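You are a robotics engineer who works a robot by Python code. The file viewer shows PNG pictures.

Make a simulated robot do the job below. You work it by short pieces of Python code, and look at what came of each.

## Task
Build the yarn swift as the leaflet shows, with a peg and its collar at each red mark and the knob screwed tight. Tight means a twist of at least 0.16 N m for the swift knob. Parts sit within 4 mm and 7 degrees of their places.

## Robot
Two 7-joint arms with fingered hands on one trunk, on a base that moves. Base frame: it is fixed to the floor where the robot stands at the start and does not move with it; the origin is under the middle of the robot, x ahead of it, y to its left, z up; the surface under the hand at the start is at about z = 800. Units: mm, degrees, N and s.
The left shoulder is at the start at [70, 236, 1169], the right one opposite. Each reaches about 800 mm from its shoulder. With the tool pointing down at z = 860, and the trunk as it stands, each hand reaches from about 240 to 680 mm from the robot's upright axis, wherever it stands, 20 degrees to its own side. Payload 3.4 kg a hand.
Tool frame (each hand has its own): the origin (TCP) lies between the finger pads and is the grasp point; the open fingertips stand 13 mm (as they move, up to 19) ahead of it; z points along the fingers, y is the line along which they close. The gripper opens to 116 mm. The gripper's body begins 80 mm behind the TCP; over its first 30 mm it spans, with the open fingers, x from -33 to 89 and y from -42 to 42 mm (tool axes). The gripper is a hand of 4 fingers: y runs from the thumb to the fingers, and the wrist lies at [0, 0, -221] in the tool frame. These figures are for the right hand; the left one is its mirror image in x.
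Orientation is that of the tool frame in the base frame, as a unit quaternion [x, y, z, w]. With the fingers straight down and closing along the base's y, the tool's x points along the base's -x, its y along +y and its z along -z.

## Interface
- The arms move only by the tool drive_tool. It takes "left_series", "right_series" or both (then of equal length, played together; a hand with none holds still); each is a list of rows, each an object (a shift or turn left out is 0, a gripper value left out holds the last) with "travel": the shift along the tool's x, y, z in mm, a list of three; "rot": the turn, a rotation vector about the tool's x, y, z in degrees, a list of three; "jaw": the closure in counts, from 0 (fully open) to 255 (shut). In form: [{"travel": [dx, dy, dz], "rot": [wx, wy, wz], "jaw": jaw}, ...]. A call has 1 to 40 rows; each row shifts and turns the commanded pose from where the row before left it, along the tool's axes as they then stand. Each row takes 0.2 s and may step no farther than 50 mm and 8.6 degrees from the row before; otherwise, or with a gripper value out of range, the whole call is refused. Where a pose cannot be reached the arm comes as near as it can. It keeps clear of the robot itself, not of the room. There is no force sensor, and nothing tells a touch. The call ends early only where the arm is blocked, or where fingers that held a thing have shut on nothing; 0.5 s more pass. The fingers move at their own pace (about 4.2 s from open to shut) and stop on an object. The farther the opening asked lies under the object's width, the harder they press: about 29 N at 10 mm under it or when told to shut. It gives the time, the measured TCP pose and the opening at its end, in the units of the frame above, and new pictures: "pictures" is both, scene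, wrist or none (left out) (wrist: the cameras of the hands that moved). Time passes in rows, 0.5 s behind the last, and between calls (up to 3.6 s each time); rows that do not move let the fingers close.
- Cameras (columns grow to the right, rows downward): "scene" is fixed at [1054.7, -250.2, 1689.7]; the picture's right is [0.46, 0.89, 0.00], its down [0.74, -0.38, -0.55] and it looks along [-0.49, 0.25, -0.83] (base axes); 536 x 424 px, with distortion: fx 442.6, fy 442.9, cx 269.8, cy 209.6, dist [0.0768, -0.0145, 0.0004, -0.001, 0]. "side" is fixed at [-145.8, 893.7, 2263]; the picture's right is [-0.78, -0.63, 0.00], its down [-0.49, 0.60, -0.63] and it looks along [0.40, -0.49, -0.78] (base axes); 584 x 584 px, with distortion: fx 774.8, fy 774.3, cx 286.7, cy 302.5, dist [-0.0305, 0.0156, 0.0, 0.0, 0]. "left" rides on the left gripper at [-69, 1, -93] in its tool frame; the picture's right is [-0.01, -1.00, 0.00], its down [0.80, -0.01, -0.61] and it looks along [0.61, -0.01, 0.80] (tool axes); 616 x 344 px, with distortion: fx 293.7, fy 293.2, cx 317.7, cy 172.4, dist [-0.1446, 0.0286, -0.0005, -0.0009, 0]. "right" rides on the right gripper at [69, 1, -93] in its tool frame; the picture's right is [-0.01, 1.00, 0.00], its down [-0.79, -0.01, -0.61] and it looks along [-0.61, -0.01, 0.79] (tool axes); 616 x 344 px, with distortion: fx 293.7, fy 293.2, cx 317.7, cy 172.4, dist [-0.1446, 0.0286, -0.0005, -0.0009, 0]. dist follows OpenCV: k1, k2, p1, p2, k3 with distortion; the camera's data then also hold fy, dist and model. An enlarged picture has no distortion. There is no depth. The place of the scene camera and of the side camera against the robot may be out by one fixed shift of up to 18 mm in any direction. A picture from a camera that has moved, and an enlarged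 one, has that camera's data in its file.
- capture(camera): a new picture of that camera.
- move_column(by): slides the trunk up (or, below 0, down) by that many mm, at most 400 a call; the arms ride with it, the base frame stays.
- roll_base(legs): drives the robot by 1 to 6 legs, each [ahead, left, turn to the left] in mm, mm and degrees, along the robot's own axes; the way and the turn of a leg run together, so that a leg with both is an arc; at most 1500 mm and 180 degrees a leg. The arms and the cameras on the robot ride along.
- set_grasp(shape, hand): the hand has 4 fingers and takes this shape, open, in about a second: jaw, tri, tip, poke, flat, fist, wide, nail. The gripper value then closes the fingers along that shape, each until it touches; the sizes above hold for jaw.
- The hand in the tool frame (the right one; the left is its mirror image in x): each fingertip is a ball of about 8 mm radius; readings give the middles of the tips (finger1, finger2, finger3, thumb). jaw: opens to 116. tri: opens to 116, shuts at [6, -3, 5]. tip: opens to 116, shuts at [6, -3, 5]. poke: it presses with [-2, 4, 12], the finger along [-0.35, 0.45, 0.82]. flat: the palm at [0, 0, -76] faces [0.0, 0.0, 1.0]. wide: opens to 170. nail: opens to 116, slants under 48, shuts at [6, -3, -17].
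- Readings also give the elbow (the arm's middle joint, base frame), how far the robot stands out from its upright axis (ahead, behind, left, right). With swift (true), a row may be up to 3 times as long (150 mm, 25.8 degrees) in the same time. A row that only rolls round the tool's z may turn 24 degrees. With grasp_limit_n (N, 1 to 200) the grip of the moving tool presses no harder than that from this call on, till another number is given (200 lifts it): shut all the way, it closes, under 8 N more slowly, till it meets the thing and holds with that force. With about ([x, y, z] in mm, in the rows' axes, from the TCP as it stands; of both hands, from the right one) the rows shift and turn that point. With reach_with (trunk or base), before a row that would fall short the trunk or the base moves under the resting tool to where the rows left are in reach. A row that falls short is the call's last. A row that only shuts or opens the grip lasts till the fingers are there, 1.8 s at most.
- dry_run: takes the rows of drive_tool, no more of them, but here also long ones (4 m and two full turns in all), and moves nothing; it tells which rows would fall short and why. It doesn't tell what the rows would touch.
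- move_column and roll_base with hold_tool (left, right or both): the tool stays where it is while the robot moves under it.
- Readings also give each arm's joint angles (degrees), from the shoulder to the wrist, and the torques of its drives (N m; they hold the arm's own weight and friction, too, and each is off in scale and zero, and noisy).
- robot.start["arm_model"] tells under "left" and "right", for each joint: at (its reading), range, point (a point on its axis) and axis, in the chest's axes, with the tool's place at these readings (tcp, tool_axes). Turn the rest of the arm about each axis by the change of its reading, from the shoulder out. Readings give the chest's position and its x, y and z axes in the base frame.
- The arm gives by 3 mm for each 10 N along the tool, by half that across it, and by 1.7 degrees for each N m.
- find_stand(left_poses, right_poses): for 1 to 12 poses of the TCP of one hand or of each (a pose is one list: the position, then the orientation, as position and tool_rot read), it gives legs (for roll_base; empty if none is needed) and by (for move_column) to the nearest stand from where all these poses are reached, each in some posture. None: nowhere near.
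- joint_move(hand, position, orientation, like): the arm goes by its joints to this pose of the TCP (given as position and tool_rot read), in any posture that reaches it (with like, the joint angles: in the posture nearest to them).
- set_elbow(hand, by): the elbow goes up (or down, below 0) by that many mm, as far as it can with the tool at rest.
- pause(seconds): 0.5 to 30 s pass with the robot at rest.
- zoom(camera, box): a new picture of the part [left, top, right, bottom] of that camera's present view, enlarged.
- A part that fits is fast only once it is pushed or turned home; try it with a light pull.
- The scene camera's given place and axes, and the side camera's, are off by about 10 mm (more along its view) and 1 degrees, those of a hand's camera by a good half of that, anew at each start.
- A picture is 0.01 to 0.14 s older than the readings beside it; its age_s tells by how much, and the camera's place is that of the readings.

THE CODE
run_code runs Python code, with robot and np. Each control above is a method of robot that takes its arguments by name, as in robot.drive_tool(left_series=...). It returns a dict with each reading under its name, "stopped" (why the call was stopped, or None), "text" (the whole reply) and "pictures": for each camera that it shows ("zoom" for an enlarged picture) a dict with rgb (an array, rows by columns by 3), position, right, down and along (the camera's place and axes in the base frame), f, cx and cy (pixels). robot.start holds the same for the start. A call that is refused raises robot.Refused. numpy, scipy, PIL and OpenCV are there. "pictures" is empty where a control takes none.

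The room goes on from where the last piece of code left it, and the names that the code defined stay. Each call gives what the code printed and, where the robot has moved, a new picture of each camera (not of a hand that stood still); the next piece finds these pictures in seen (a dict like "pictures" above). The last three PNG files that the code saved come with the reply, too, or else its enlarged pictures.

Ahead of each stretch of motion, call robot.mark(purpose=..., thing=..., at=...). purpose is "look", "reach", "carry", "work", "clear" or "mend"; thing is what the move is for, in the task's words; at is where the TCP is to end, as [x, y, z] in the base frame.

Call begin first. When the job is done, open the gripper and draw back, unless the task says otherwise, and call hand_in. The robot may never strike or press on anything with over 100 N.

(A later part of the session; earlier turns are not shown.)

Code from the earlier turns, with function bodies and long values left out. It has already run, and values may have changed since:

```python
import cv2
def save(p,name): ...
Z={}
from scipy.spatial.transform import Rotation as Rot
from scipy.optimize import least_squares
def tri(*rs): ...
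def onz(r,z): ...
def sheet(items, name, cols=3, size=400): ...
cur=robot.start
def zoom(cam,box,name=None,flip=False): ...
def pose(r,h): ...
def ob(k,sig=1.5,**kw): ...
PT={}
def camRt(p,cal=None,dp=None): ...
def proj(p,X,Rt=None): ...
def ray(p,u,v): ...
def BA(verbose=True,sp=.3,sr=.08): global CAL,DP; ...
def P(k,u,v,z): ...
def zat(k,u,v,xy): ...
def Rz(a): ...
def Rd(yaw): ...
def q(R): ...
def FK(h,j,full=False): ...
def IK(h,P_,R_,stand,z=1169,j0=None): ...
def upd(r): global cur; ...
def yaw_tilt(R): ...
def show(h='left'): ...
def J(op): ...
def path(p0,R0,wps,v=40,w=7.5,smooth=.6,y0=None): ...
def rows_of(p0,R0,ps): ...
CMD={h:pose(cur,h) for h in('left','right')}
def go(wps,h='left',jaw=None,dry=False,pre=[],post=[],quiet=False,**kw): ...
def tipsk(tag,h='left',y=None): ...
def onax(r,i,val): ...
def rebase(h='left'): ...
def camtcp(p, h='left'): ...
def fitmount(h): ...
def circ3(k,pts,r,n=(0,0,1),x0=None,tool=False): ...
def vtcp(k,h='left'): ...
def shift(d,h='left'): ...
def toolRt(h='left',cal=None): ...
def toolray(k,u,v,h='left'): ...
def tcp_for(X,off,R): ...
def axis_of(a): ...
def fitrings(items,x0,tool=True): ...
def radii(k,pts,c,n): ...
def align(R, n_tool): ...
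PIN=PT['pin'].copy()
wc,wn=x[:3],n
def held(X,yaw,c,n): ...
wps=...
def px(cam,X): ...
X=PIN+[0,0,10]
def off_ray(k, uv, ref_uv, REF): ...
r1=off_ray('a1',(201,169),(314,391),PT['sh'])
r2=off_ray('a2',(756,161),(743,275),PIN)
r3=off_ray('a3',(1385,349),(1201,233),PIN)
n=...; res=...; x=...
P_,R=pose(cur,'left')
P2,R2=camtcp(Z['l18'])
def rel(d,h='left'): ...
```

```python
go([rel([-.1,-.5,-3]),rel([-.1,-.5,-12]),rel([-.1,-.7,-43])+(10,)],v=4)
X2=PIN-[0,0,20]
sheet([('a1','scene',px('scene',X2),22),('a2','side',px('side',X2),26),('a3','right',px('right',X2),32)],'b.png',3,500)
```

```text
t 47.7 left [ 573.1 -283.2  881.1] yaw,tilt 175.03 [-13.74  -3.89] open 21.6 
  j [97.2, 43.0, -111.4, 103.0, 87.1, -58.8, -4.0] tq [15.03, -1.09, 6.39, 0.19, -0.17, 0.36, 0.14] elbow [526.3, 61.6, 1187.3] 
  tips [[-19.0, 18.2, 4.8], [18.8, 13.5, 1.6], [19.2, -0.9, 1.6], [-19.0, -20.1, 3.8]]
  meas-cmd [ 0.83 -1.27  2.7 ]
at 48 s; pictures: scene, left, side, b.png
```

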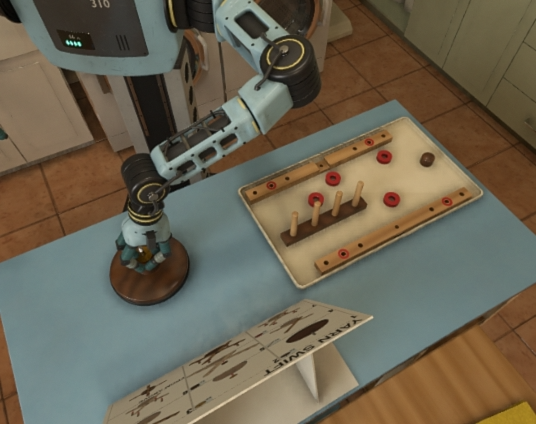

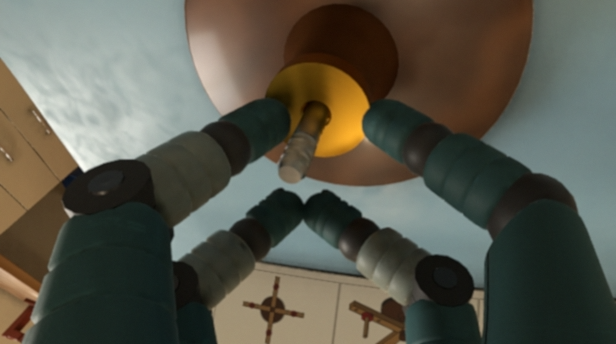

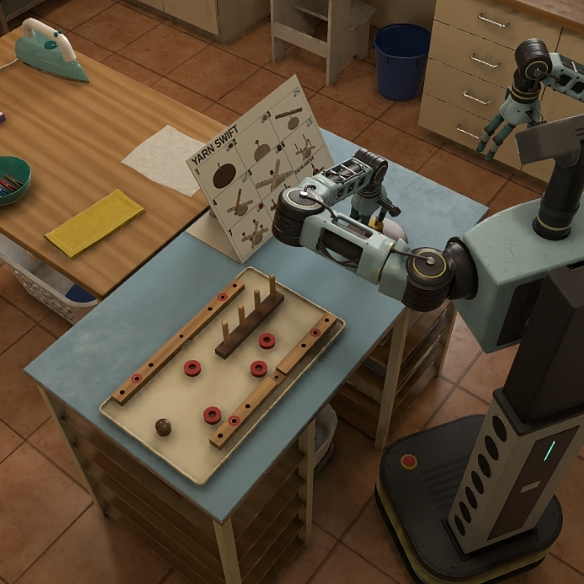

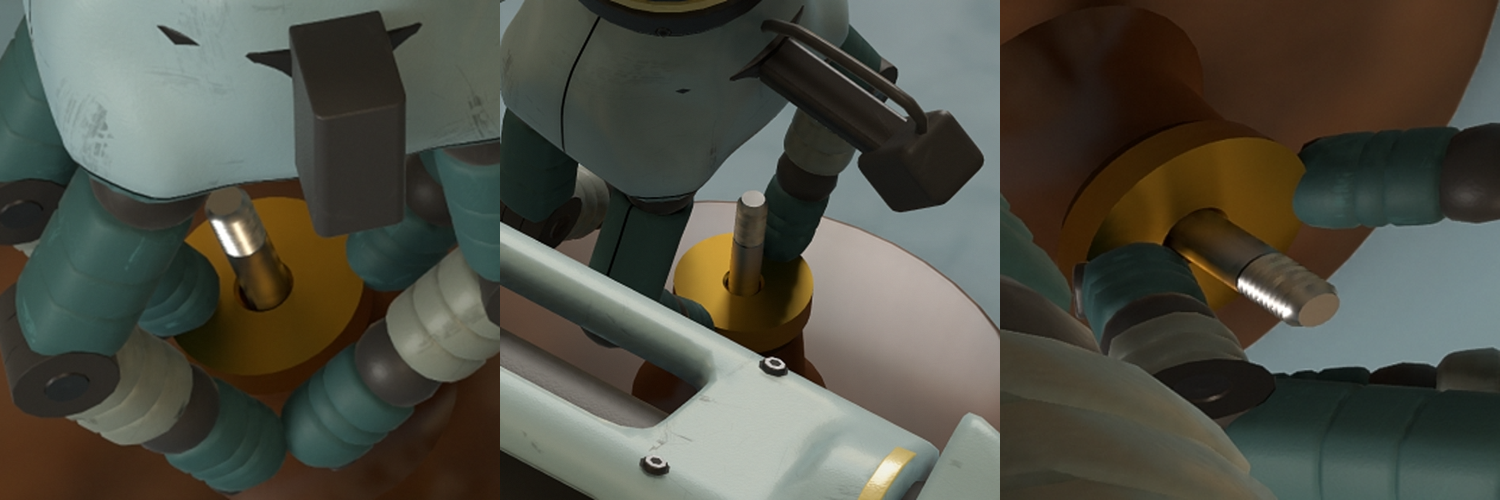

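```python
def draw(k,pts,im,col=(0,255,0),r=2):
    for uv in np.atleast_2d(proj(Z[k],np.array(pts,float))): cv2.circle(im,(int(round(uv[0]*8)),int(round(uv[1]*8))),r*8,col,-1,cv2.LINE_AA,3)
A=[462,-15,812];B=[740,20,812];Cc=[728,470,812]
sheet([('b1','scene',px('scene',A),22),('b2','scene',px('scene',B),25),('b3','scene',px('scene',Cc),22),('b4','side',px('side',A),28),('b5','side',px('side',B),28),('b6','side',px('side',Cc),28)],'b.png',3,500)
for v in (69,80,90,100,140): print(v,P('l3',400,v,811.5),P('l3',400,v,804.7))
for uv in [(100,196),(106,200),(205,72),(211,76)]: print(P('l1',*uv,811))
```

```text
69 [434.46 384.53 811.5 ] [435.48 381.72 804.7 ]
80 [436.8  383.96 811.5 ] [437.94 381.13 804.7 ]
90 [438.99 383.43 811.5 ] [440.24 380.57 804.7 ]
100 [441.22 382.89 811.5 ] [442.59 380.   804.7 ]
140 [450.68 380.6  811.5 ] [452.53 377.59 804.7 ]
[740.28 231.52 811.  ]
[738.3 231.1 811. ]
[742.83 148.84 811.  ]
[741.   148.24 811.  ]
at 48 s; pictures: b.png
```

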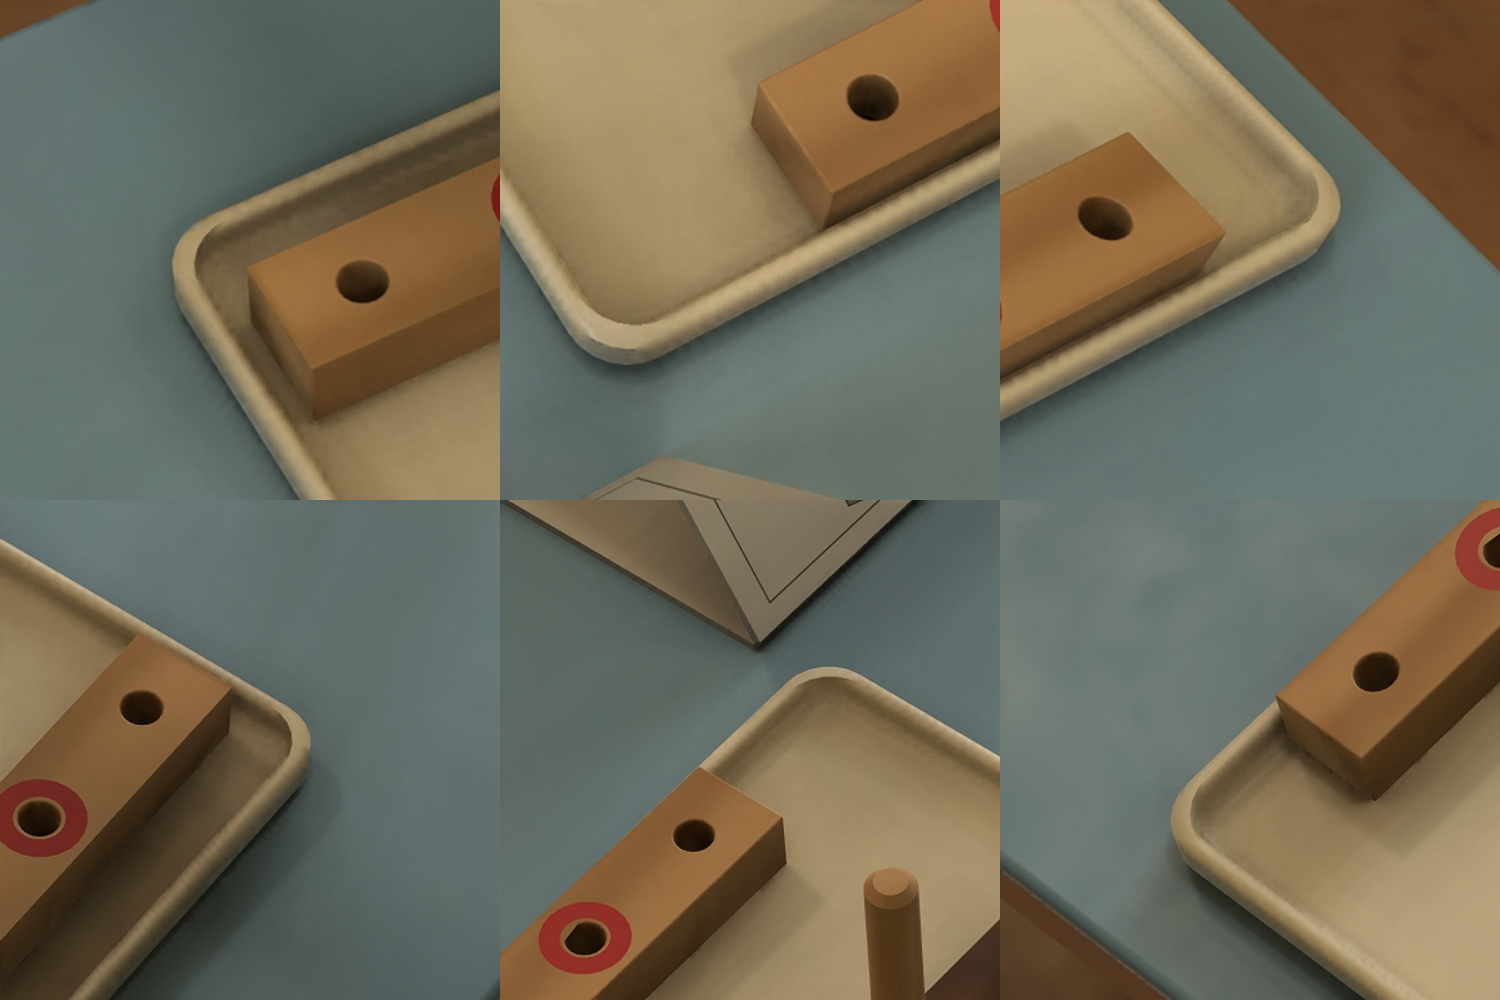

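```python
robot.mark(purpose='clear',thing='washer',at=[570,-275,945])
upd(robot.set_grasp(shape='jaw',hand='left'))
shift([.3,-.3,1.6])
def barinfo(pre):
    pts=np.array([PT[pre+s] for s in('m3','m2','m1','1','2','3')]); s=np.array([-190,-145,-100,100,145,190.])
    c=pts.mean(0); u=(s@(pts-c))/(s@s); return c,u/np.linalg.norm(u),np.linalg.norm(u)
Lc,Lu,sc=barinfo('L'); Uc,Uu,sc2=barinfo('U'); yL=np.degrees(np.arctan2(Lu[1],Lu[0]))-180; yU=np.degrees(np.arctan2(Uu[1],Uu[0]))-180
print(Lc,yL,sc,Uc,yU,sc2)
G=Lc+Lu*1.0+[-1,0,0]; G[2]=820.5
robot.mark(purpose='reach',thing='lower arm (notch up)',at=list(G))
go([rel([0,3,62])+(25,),([530,-60,935],-140),([G[0],G[1],875],yL),([G[0],G[1],850],yL,15)],jaw={3:J(35)},grasp_limit_n=200)
Z['l19']=zoom('left',[170,0,470,300],'a.png')
sheet([('a1','scene',px('scene',X2),22),('a2','side',px('side',X2),26),('a3','scene',px('scene',Lc+[0,0,15]),30)],'b.png',3,500)
```

```text
[481.15 191.07 824.73] -88.03550662463597 1.0010968287341278 [718.6  248.35 824.73] -88.1923202932537 1.0008096425204442
t 53.6 left [481.6 192.  848.8] yaw,tilt -88.06 [ 0.   -0.16] open 34.1 
  j [96.9, 137.2, -113.5, 130.1, 73.8, -78.8, 27.8] tq [-1.98, -1.58, 4.83, 2.43, -0.03, -0.02, 0.15] elbow [199.4, 297.5, 1138.4] 
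  tips [[-19.0, 25.9, 4.8], [18.7, 26.3, 5.1], [18.4, -25.1, 4.7], [-19.4, -25.2, 5.3]]
  meas-cmd [ 1.49 -0.07 -1.2 ]
at 54 s; pictures: scene, left, side, a.png, b.png
```

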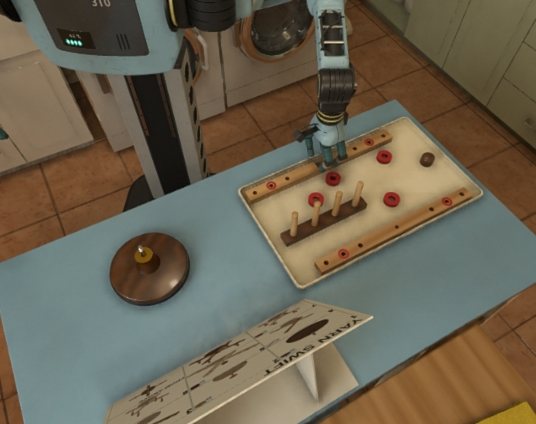

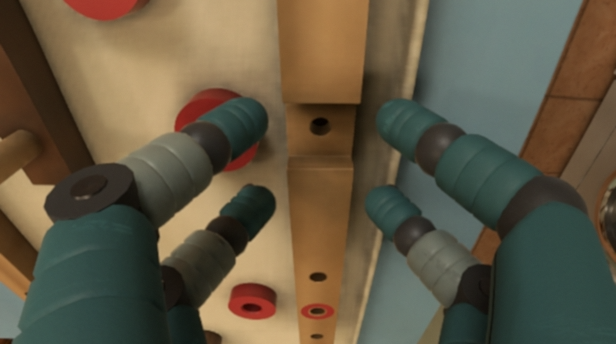

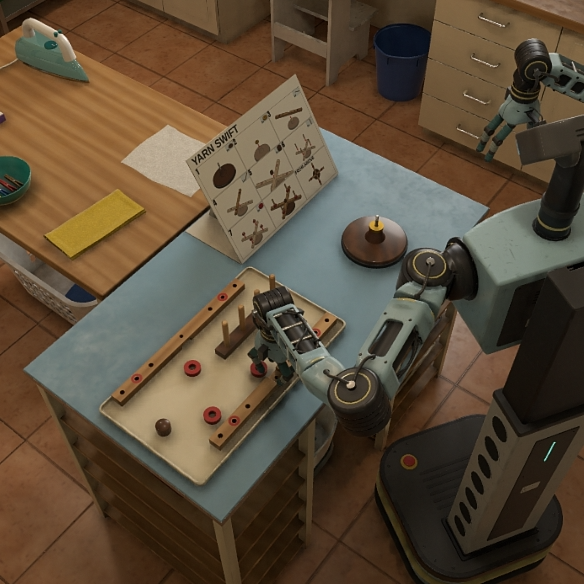

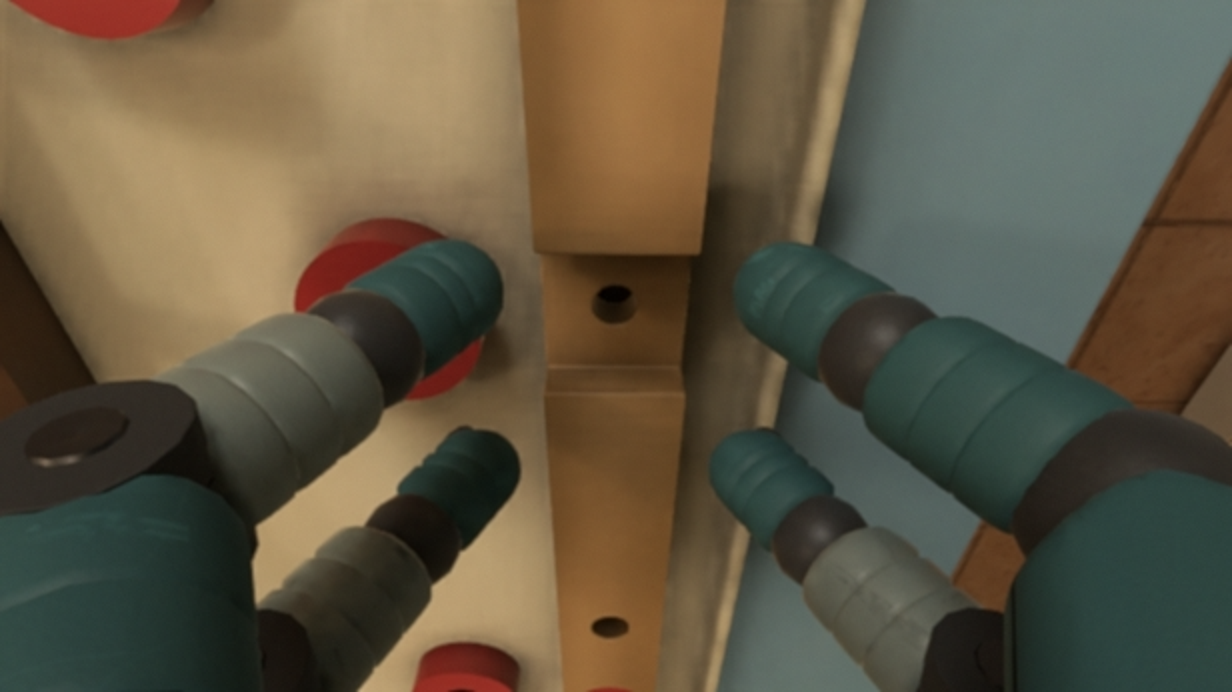

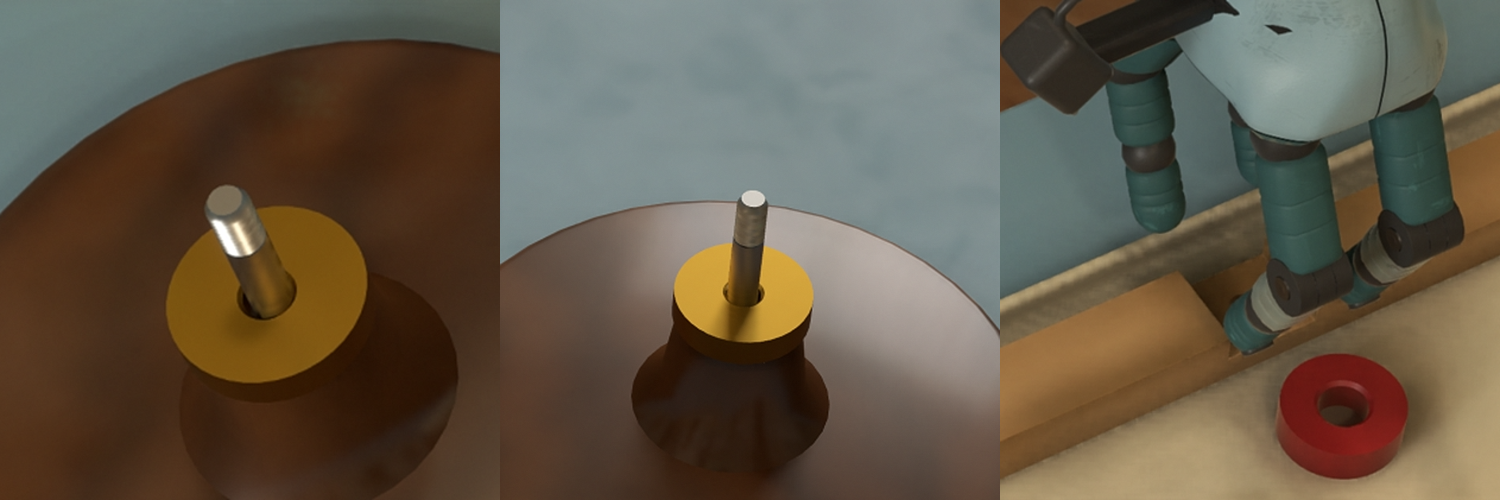

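```python
print('washer',tri(ray('a1',267,294),ray('a2',744,293)),'pin',tri(ray('a1',226,199),ray('a2',753,199)))
def pnp(k,pts,model,x0):
    rs=[toolray(k,*uv) for uv in pts]; model=np.array(model,float)
    def f(x):
        X=Rot.from_rotvec(np.radians(x[3:])).apply(model)+x[:3]
        return np.concatenate([np.cross(Xi-o,d) for Xi,(o,d) in zip(X,rs)])
    s=least_squares(f,x0); return s.x,np.abs(s.fun).max().round(2)
for z in (24,25):
    print([onax(toolray('l19',*uv),2,zz) for uv,zz in [((535,251),z),((700,255),z),((545,391),z),((684,393),z),((614,304),z+10),((610,627),z)]])
```

```text
washer (array([ 554.77, -285.97,  866.66]), [np.float64(0.1), np.float64(0.1)]) pin (array([ 554.75, -285.03,  901.84]), [np.float64(0.1), np.float64(0.1)])
[array([-16.42,  14.13,  24.  ]), array([-15.92, -15.3 ,  24.  ]), array([14.32, 13.89, 24.  ]), array([ 14.65, -15.03,  24.  ]), array([-0.67, -0.32, 34.  ]), array([98.68, -0.71, 24.  ])]
[array([-15.98,  14.25,  25.  ]), array([-15.49, -15.47,  25.  ]), array([15.04, 14.  , 25.  ]), array([ 15.38, -15.2 ,  25.  ]), array([-0.14, -0.34, 35.  ]), array([100.22,  -0.74,  25.  ])]
at 54 s; pictures: none, as the robot has not moved
```

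```python
def relt(d,h='left'): return (CMD[h][0]+CMD[h][1]@np.array(d,float),CMD[h][1])
go([relt([-1,-.6,12]),relt([-1,-.6,27.5])],v=12,post=[{},{'jaw':255},{}],grasp_limit_n=20)
Z['l20']=zoom('left',[200,60,440,330],'a.png')
```

```text
t 56.1 left [479.2 190.6 822.3] yaw,tilt -88.06 [ 0.   -0.16] open 25.1 
  j [93.0, 134.0, -117.2, 128.2, 72.1, -71.6, 29.8] tq [-2.29, -1.02, 5.33, 2.21, -0.03, 0.03, 0.2] elbow [210.2, 298.4, 1148.0] 
  tips [[-18.9, 20.9, 4.9], [19.4, 21.5, 4.8], [19.8, -18.8, 4.6], [-18.3, -18.9, 3.0]]
  meas-cmd [-0.35 -0.45 -0.2 ]
at 56 s; pictures: scene, left, side, a.png
```

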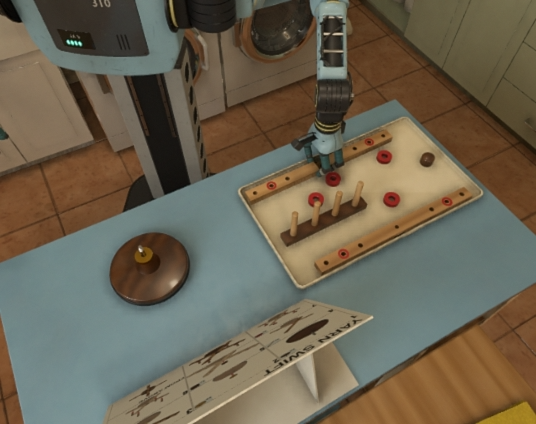

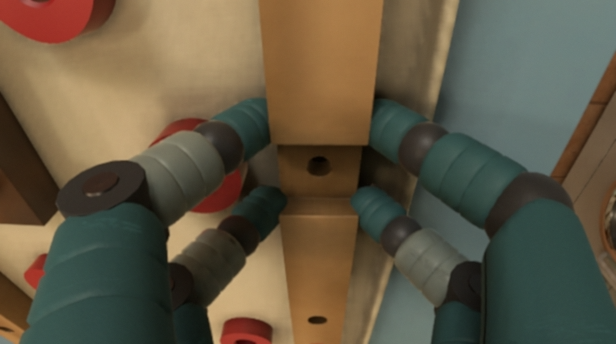

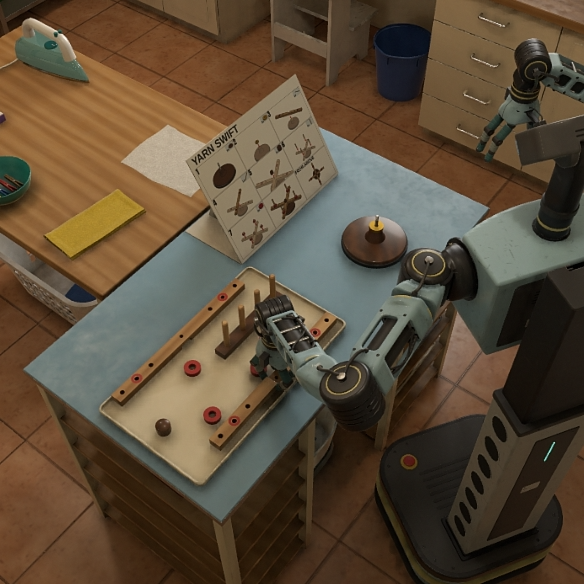

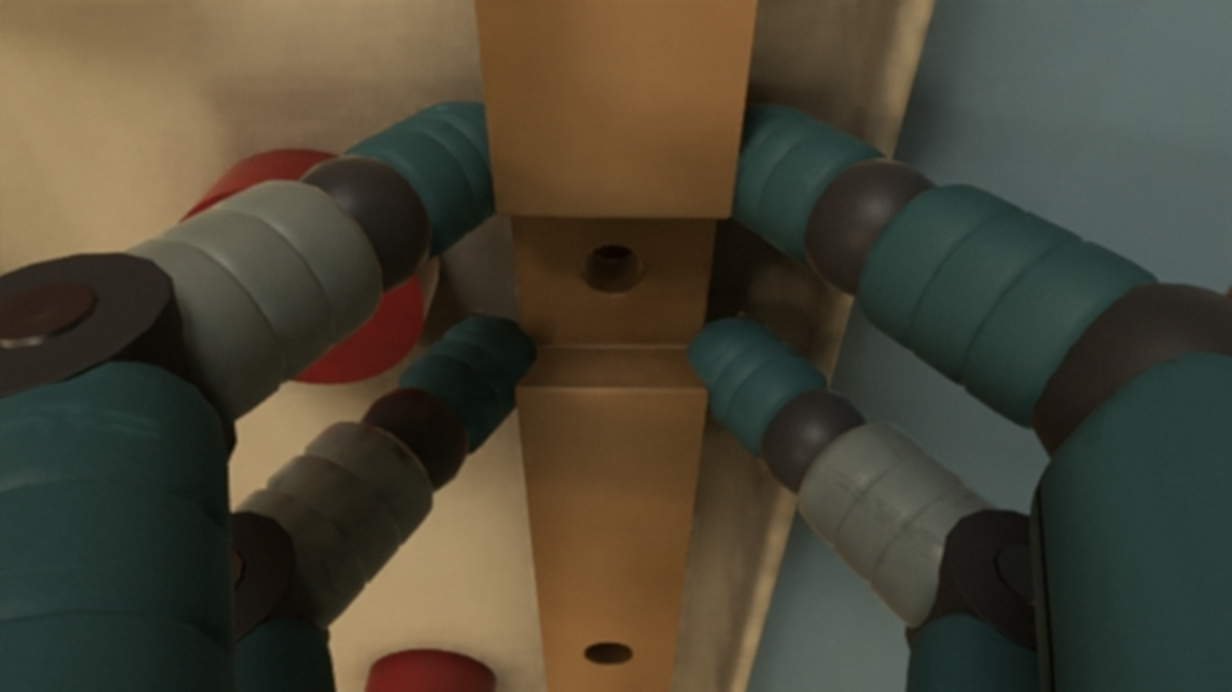

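```python
PIN=np.array([554.8,-285.05,901.9])
hc=np.array([-1,1,0.]); R=CMD['left'][1]
T_=tcp_for([PIN[0],PIN[1],932],hc,R)
robot.mark(purpose='carry',thing='lower arm (notch up)',at=[T_[0],T_[1],885])
go([rel([0,0,25])+(10,),([505,90,925],R),([T_[0]-8,T_[1]+90,945],R),(T_+[0,0,8],R,22),(T_,R,6)],v=32,smooth=1)
Z['l21']=zoom('left',[200,0,440,330],'a.png')
def barsheet(c,u,ss=(-190,-100,100,190),name='b.png',h=(14,17)):
    sheet([(f'e{i}','scene',px('scene',c+u*s),h[0]) for i,s in enumerate(ss)]+[(f'f{i}','side',px('side',c+u*s),h[1]) for i,s in enumerate(ss)],name,len(ss),360)
barsheet(np.array([PIN[0],PIN[1],934.5]),Lu,(-190,-145,0,145))
```

```text
t 61.7 left [ 556.6 -283.5  931.9] yaw,tilt -88.06 [ 0.   -0.16] open 25.1 
  j [96.5, 34.4, -100.5, 95.2, 94.3, -82.6, 92.3] tq [17.63, -0.11, 6.94, 0.34, -0.08, 0.02, 0.13] elbow [525.7, 18.5, 1188.7] 
  tips [[-18.9, 20.9, 4.9], [19.4, 21.5, 4.8], [19.8, -18.8, 4.6], [-18.3, -18.9, 3.0]]
  meas-cmd [ 2.83  0.58 -0.1 ]
at 62 s; pictures: scene, left, side, a.png, b.png
```

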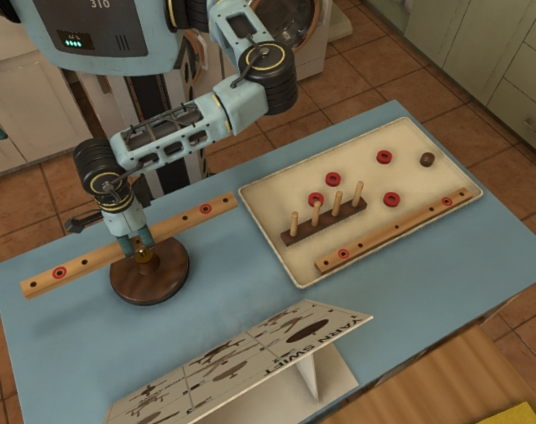

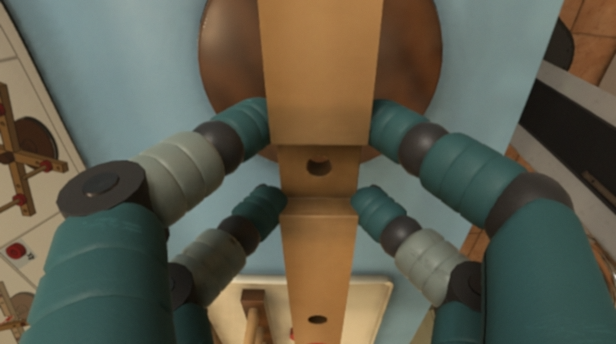

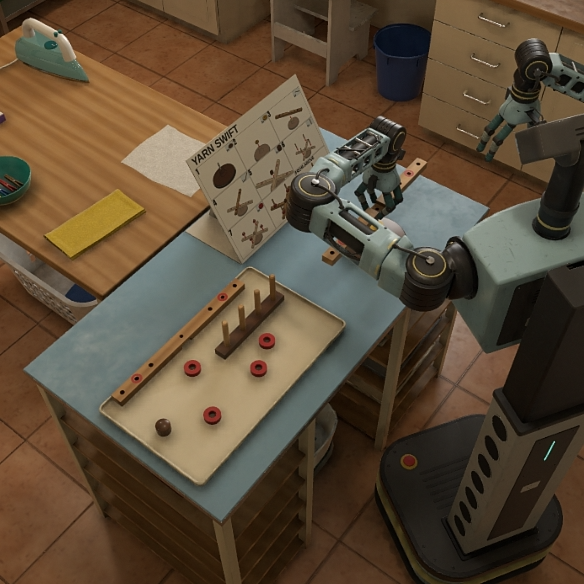

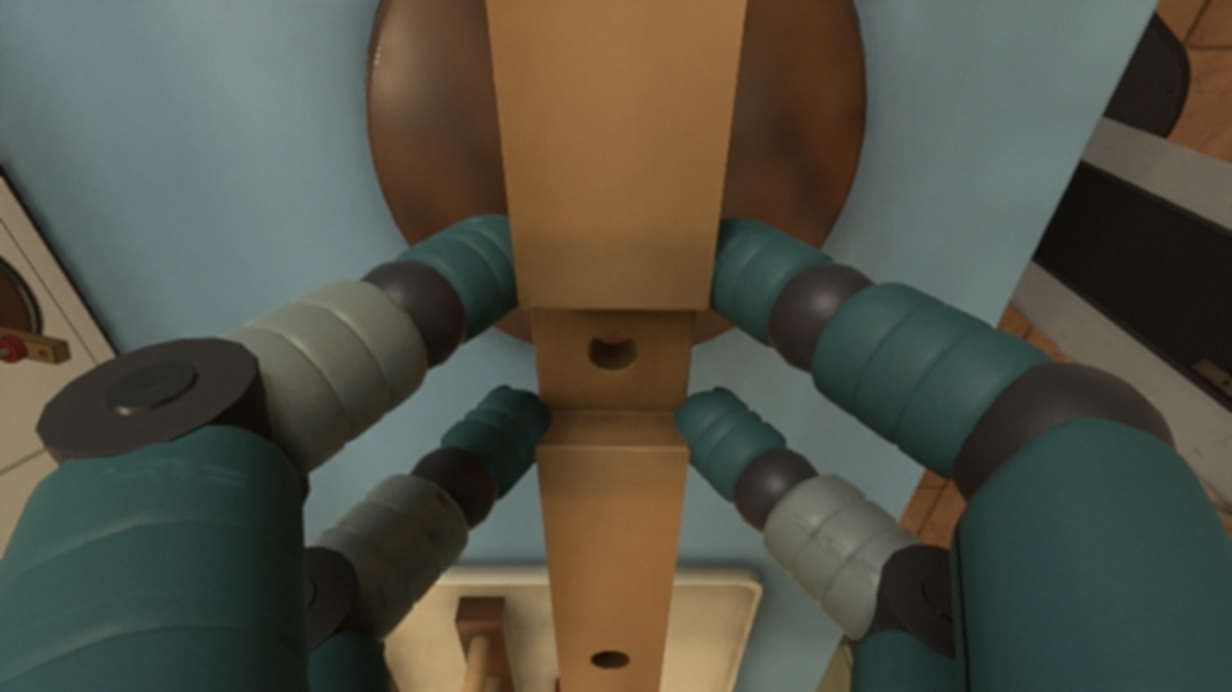

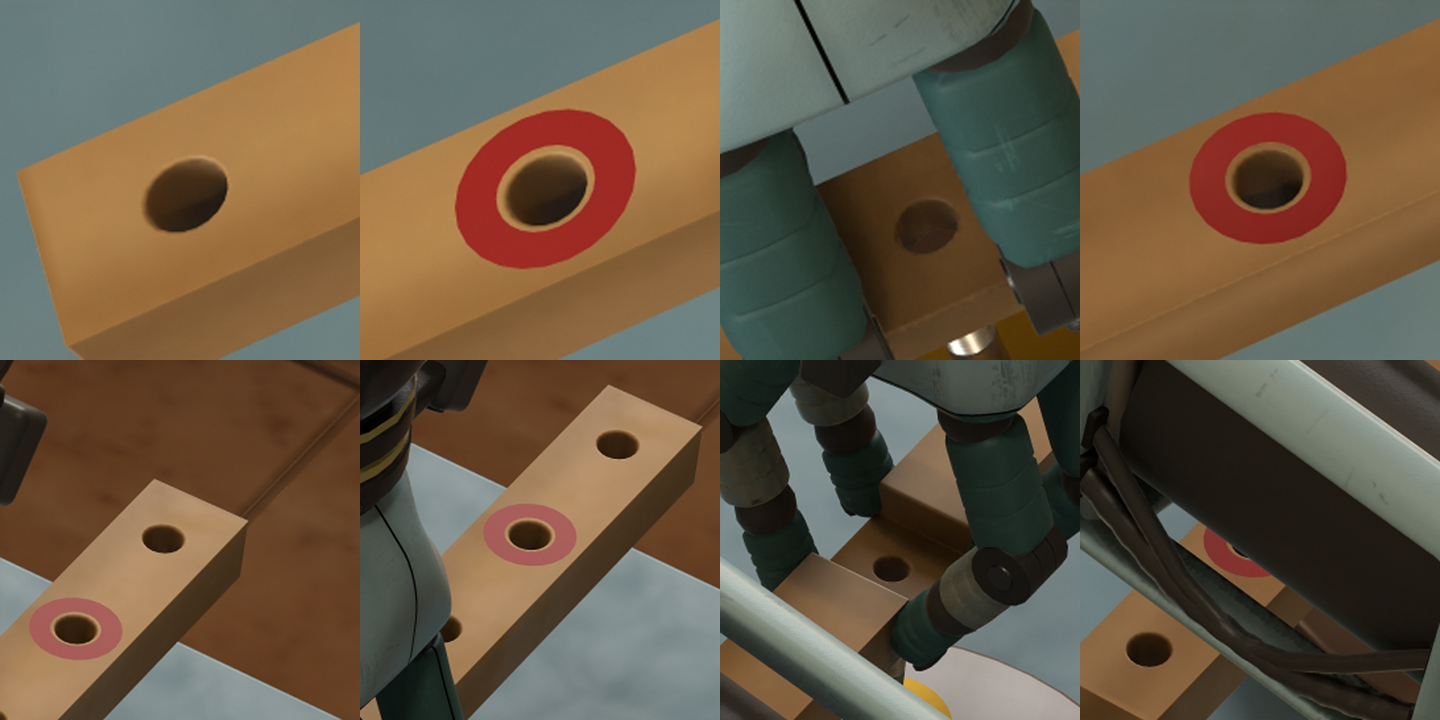

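```python
h0=tri(ray('e2',926,226),ray('f2',891,568)); hm=tri(ray('e0',185,194),ray('f0',163,538)); hm2=tri(ray('e1',545.5,188.5),ray('f1',530,534.5))
print(h0,hm,hm2,PIN)
```

```text
(array([ 556.99, -283.84,  924.59]), [np.float64(0.0), np.float64(0.0)]) (array([ 564.62, -474.09,  935.22]), [np.float64(0.2), np.float64(0.2)]) (array([ 562.7 , -429.03,  935.14]), [np.float64(0.1), np.float64(0.1)]) [ 554.8  -285.05  901.9 ]
at 62 s; pictures: none, as the robot has not moved
```

```python
go([rel([-2.2,-1.2,-5]),rel([-2.2,-1.2,-18])],v=4)
X3=np.array([PIN[0],PIN[1],905])
sheet([('a1','scene',px('scene',X3),16),('a2','side',px('side',X3),20),('a3','left',(319,165),30)],'b.png',3,450)
```

```text
t 63.2 left [ 554.2 -285.   914. ] yaw,tilt -88.06 [ 0.09 -0.24] open 25.8 
  j [94.7, 33.9, -101.3, 95.1, 92.7, -80.9, 92.9] tq [16.21, -0.85, 6.46, 0.65, 0.14, 0.18, 0.17] elbow [525.0, 18.7, 1180.9] 
  tips [[-19.5, 20.6, 4.0], [19.4, 21.5, 4.8], [19.8, -18.8, 4.6], [-18.3, -18.9, 3.0]]
  meas-cmd [2.63 0.28 0.  ]
at 63 s; pictures: scene, left, side, b.png
```

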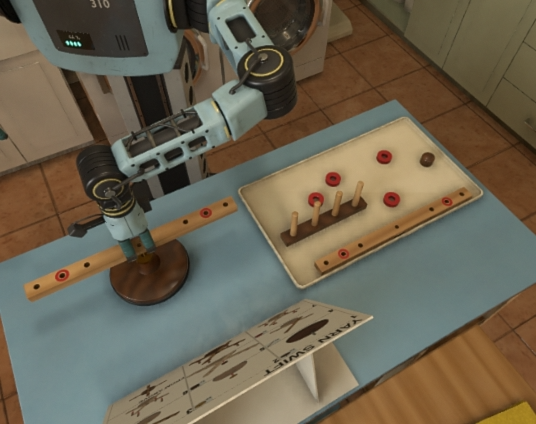

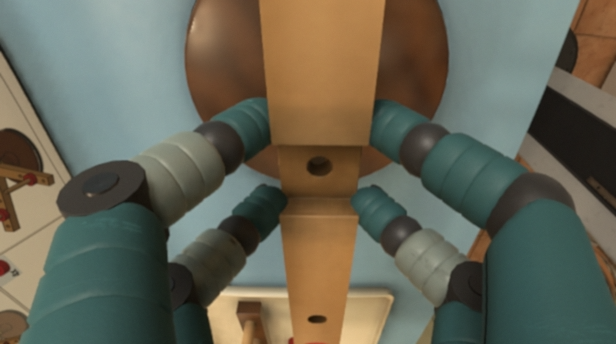

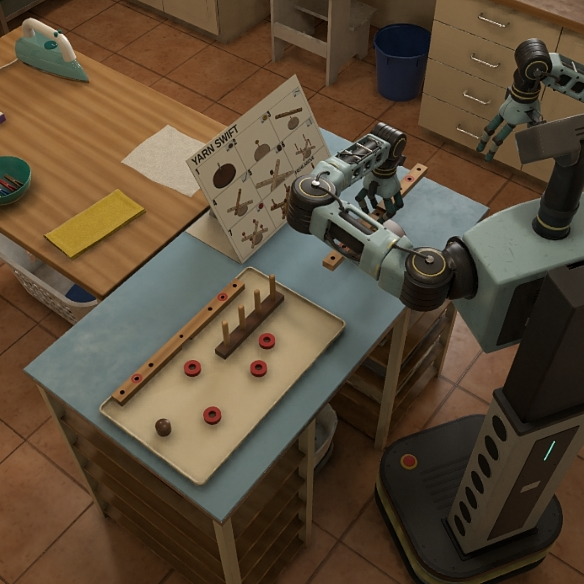

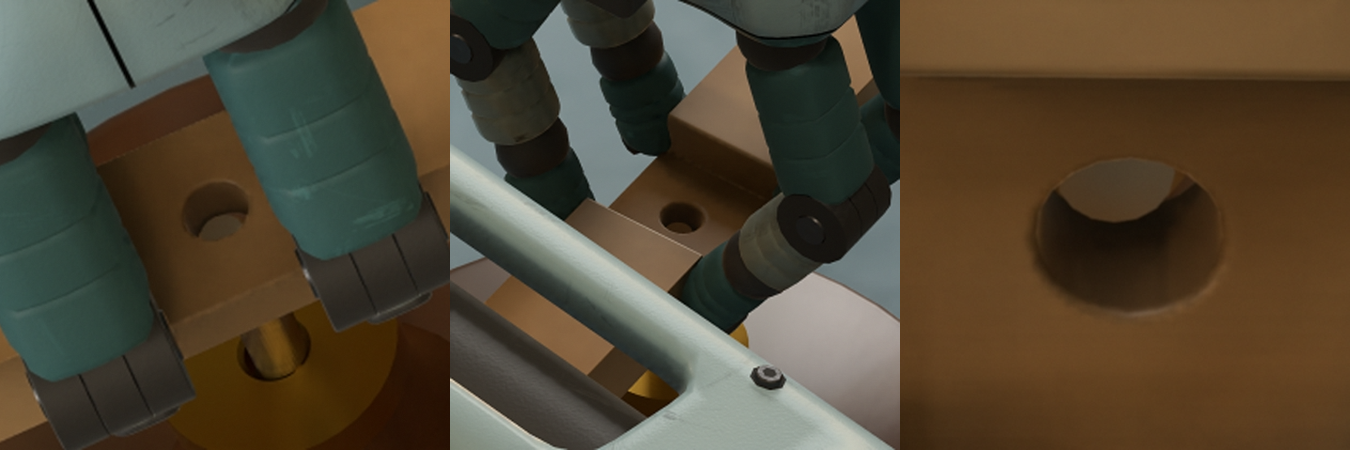

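```python
go([rel([0,0,-30.2])],v=8,post=[{}])
r=cur
if abs(pose(cur,'left')[0][2]-CMD['left'][0][2])<2:
    robot.mark(purpose='clear',thing='lower arm (notch up)',at=list(rel([0,0,55])[0]))
    go([],post=[{'jaw':J(44)}],quiet=True)
    shift([1.5,.3,0])
    G=Uc+Uu*44; G[2]=826.3
    robot.mark(purpose='reach',thing='upper arm (notch down)',at=list(G))
    go([rel([0,0,50])+(20,),([640,60,965],yU),([G[0]-3,G[1]-15,935],yU),([G[0],G[1],852],yU,25)],jaw={6:J(35)})
    Z['l22']=zoom('left',[170,0,470,300],'a.png')
    barsheet(np.array([PIN[0],PIN[1],886.8]),Lu,(-145,0,145))
```

```text
t 64.9 left [ 552.4 -285.   883.1] yaw,tilt -88.06 [ 0.   -0.16] open 27.1 
  j [91.5, 33.3, -102.5, 94.2, 89.9, -78.1, 93.1] tq [16.11, -0.39, 6.14, 1.89, 0.43, -0.12, 0.22] elbow [527.0, 12.1, 1166.5] 
  tips [[-19.5, 20.6, 4.0], [19.6, 20.7, 3.9], [19.8, -18.8, 4.6], [-18.8, -18.3, 3.2]]
  meas-cmd [ 0.83  0.28 -0.7 ]
t 71.7 left [713.6 291.7 851.4] yaw,tilt -88.06 [ 0.   -0.16] open 35.0 
  j [81.6, 87.5, -102.5, 54.8, 102.3, -72.4, -2.3] tq [7.55, 1.42, 4.62, -0.5, -0.1, 0.0, 0.17] elbow [421.3, 242.6, 1157.7] 
  tips [[-19.6, 26.2, 4.8], [18.4, 25.0, 4.2], [19.0, -26.2, 5.4], [-18.6, -24.7, 5.3]]
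  meas-cmd [-3.61 -0.63 -0.6 ]
at 72 s; pictures: scene, left, side, a.png, b.png
```

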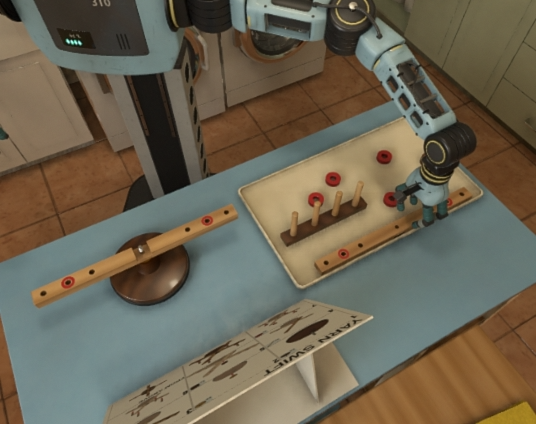

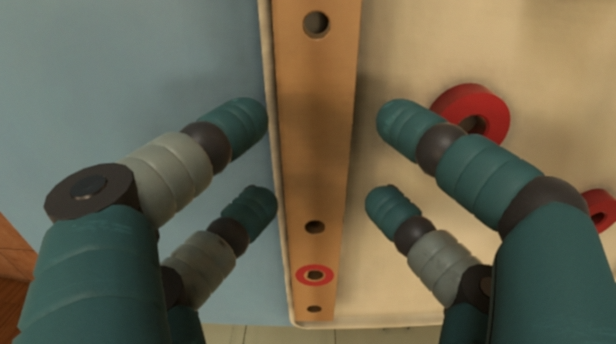

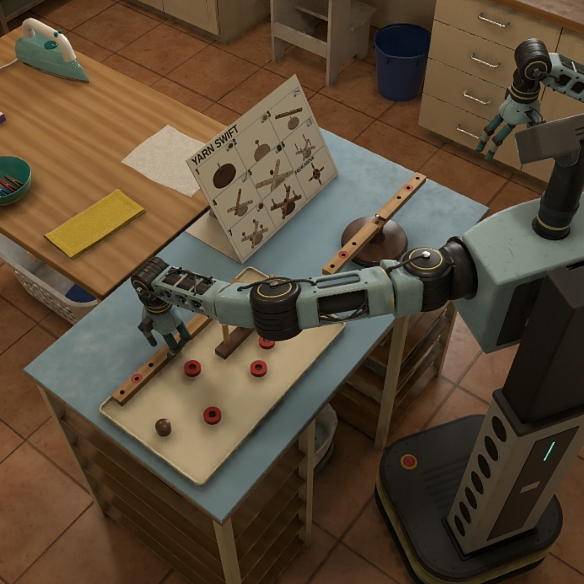

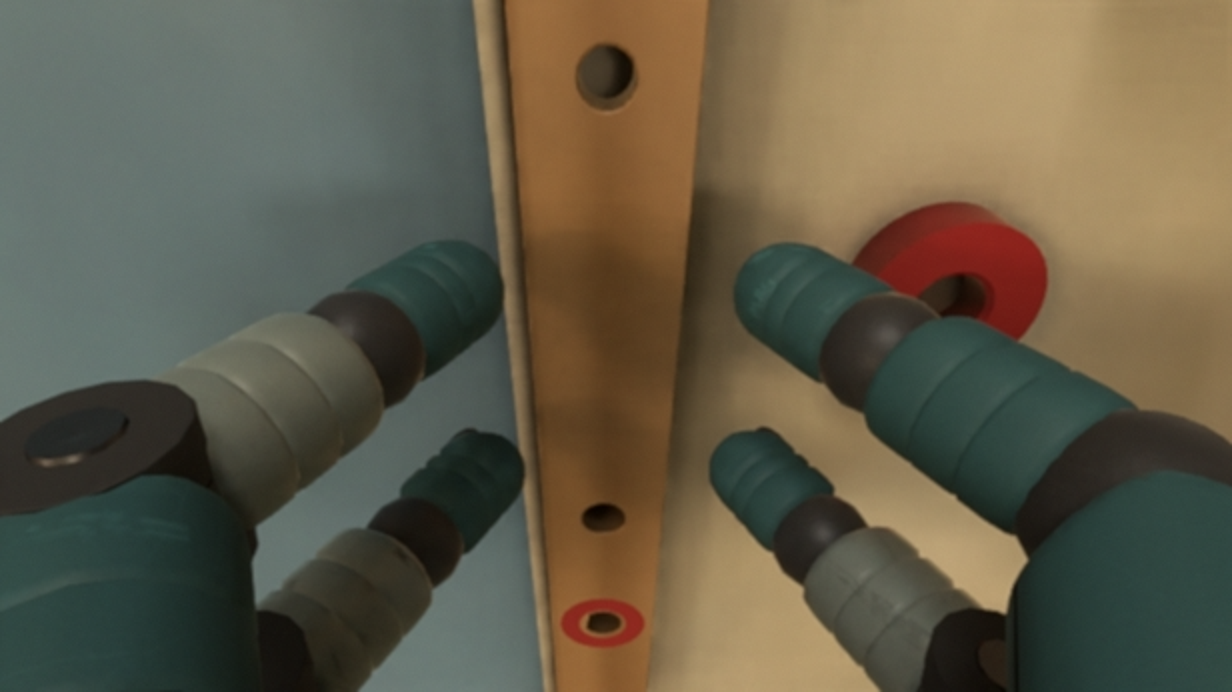

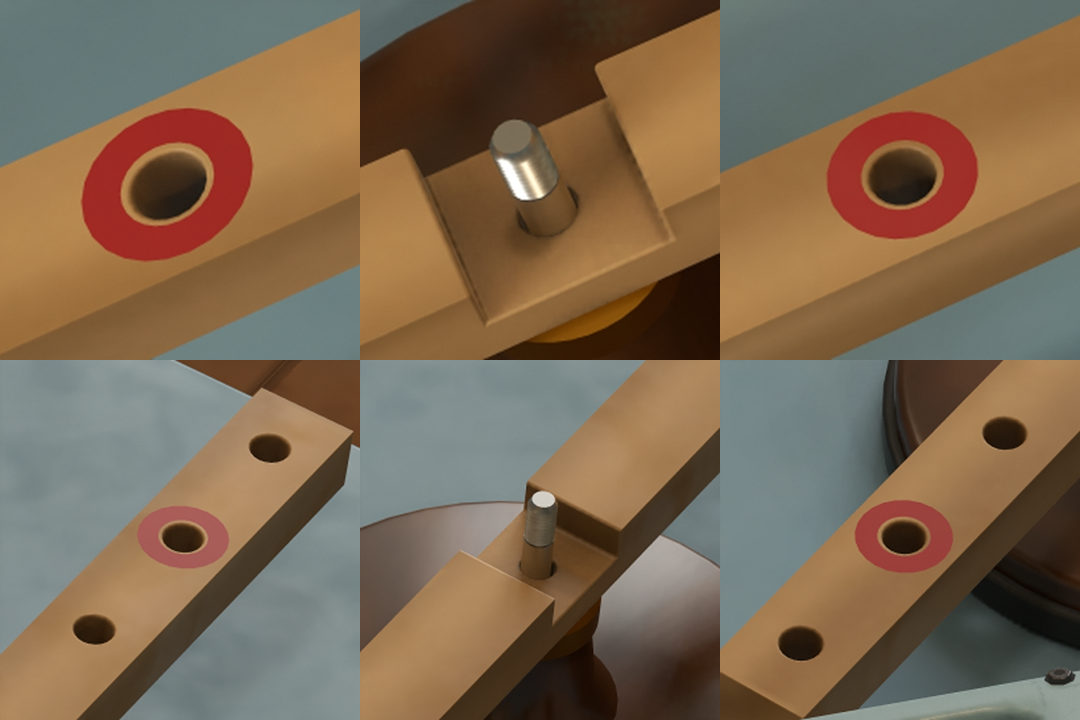

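```python
a=tri(ray('e0',167,184.5),ray('f0',183,537)); b=tri(ray('e2',902,175),ray('f2',904,536)); pn=tri(ray('e1',512,135),ray('f1',543,499)); print(a,b,pn)
d=b[0]-a[0]; yA=np.degrees(np.arctan2(d[1],d[0])); print(yA,(a[0]+b[0])/2,np.linalg.norm(d))
for z in (26,27,28): print([onax(toolray('l22',*uv),2,z) for uv in [(606,77),(603,517),(603,623),(505,0),(709,0),(475,0)]])
```

```text
(array([ 559.2 , -430.68,  887.03]), [np.float64(0.1), np.float64(0.1)]) (array([ 549.33, -140.11,  887.6 ]), [np.float64(0.2), np.float64(0.2)]) (array([ 554.81, -285.1 ,  902.03]), [np.float64(0.0), np.float64(0.0)])
91.94464933149771 [ 554.26 -285.39  887.31] 290.7376716057173
[array([-43.98,   1.76,  26.  ]), array([54.51,  1.6 , 26.  ]), array([99.73,  1.31, 26.  ]), array([-53.77,  16.4 ,  26.  ]), array([-54.12, -13.01,  26.  ]), array([-53.72,  20.71,  26.  ])]
[array([-43.82,   1.76,  27.  ]), array([55.6 ,  1.59, 27.  ]), array([101.25,   1.3 ,  27.  ]), array([-53.7 ,  16.53,  27.  ]), array([-54.05, -13.15,  27.  ]), array([-53.64,  20.88,  27.  ])]
[array([-43.65,   1.75,  28.  ]), array([56.69,  1.59, 28.  ]), array([102.76,   1.29,  28.  ]), array([-53.62,  16.66,  28.  ]), array([-53.98, -13.29,  28.  ]), array([-53.57,  21.05,  28.  ])]
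at 72 s; pictures: none, as the robot has not moved
```

```python
go([relt([0,2.3,11]),relt([0,2.3,25.8])],v=12,post=[{},{'jaw':255},{}],grasp_limit_n=22)
Z['l23']=zoom('left',[170,0,470,330],'a.png')
robot.mark(purpose='carry',thing='upper arm (notch down)',at=[599,-283.5,888])
go([rel([0,0,22])],v=8)
Z['l24']=zoom('left',[170,0,470,330],'b.png')
```

```text
t 74.4 left [718.9 291.2 825.7] yaw,tilt -88.06 [ 0.   -0.16] open 26.3 
  j [77.2, 83.8, -104.2, 50.2, 107.1, -68.3, -4.5] tq [7.47, 1.74, 3.75, -1.12, -0.02, 0.05, 0.18] elbow [433.3, 233.0, 1149.7] 
  tips [[-19.0, 19.1, 3.9], [18.8, 19.1, 3.6], [18.6, -19.4, 3.4], [-19.4, -19.2, 4.0]]
  meas-cmd [-0.61 -1.2  -0.5 ]
t 75.7 left [718.9 292.3 846.8] yaw,tilt -88.06 [ 0.08 -0.08] open 26.3 
  j [79.9, 86.0, -102.0, 52.7, 103.2, -71.8, -3.0] tq [8.43, 1.81, 5.21, -0.5, 0.03, -0.13, 0.11] elbow [429.2, 239.7, 1159.1] 
  tips [[-19.0, 19.1, 3.9], [18.8, 19.1, 3.6], [18.6, -19.4, 3.4], [-19.4, -19.2, 4.0]]
  meas-cmd [-0.61 -0.1  -1.4 ]
at 76 s; pictures: scene, left, side, a.png, b.png
```

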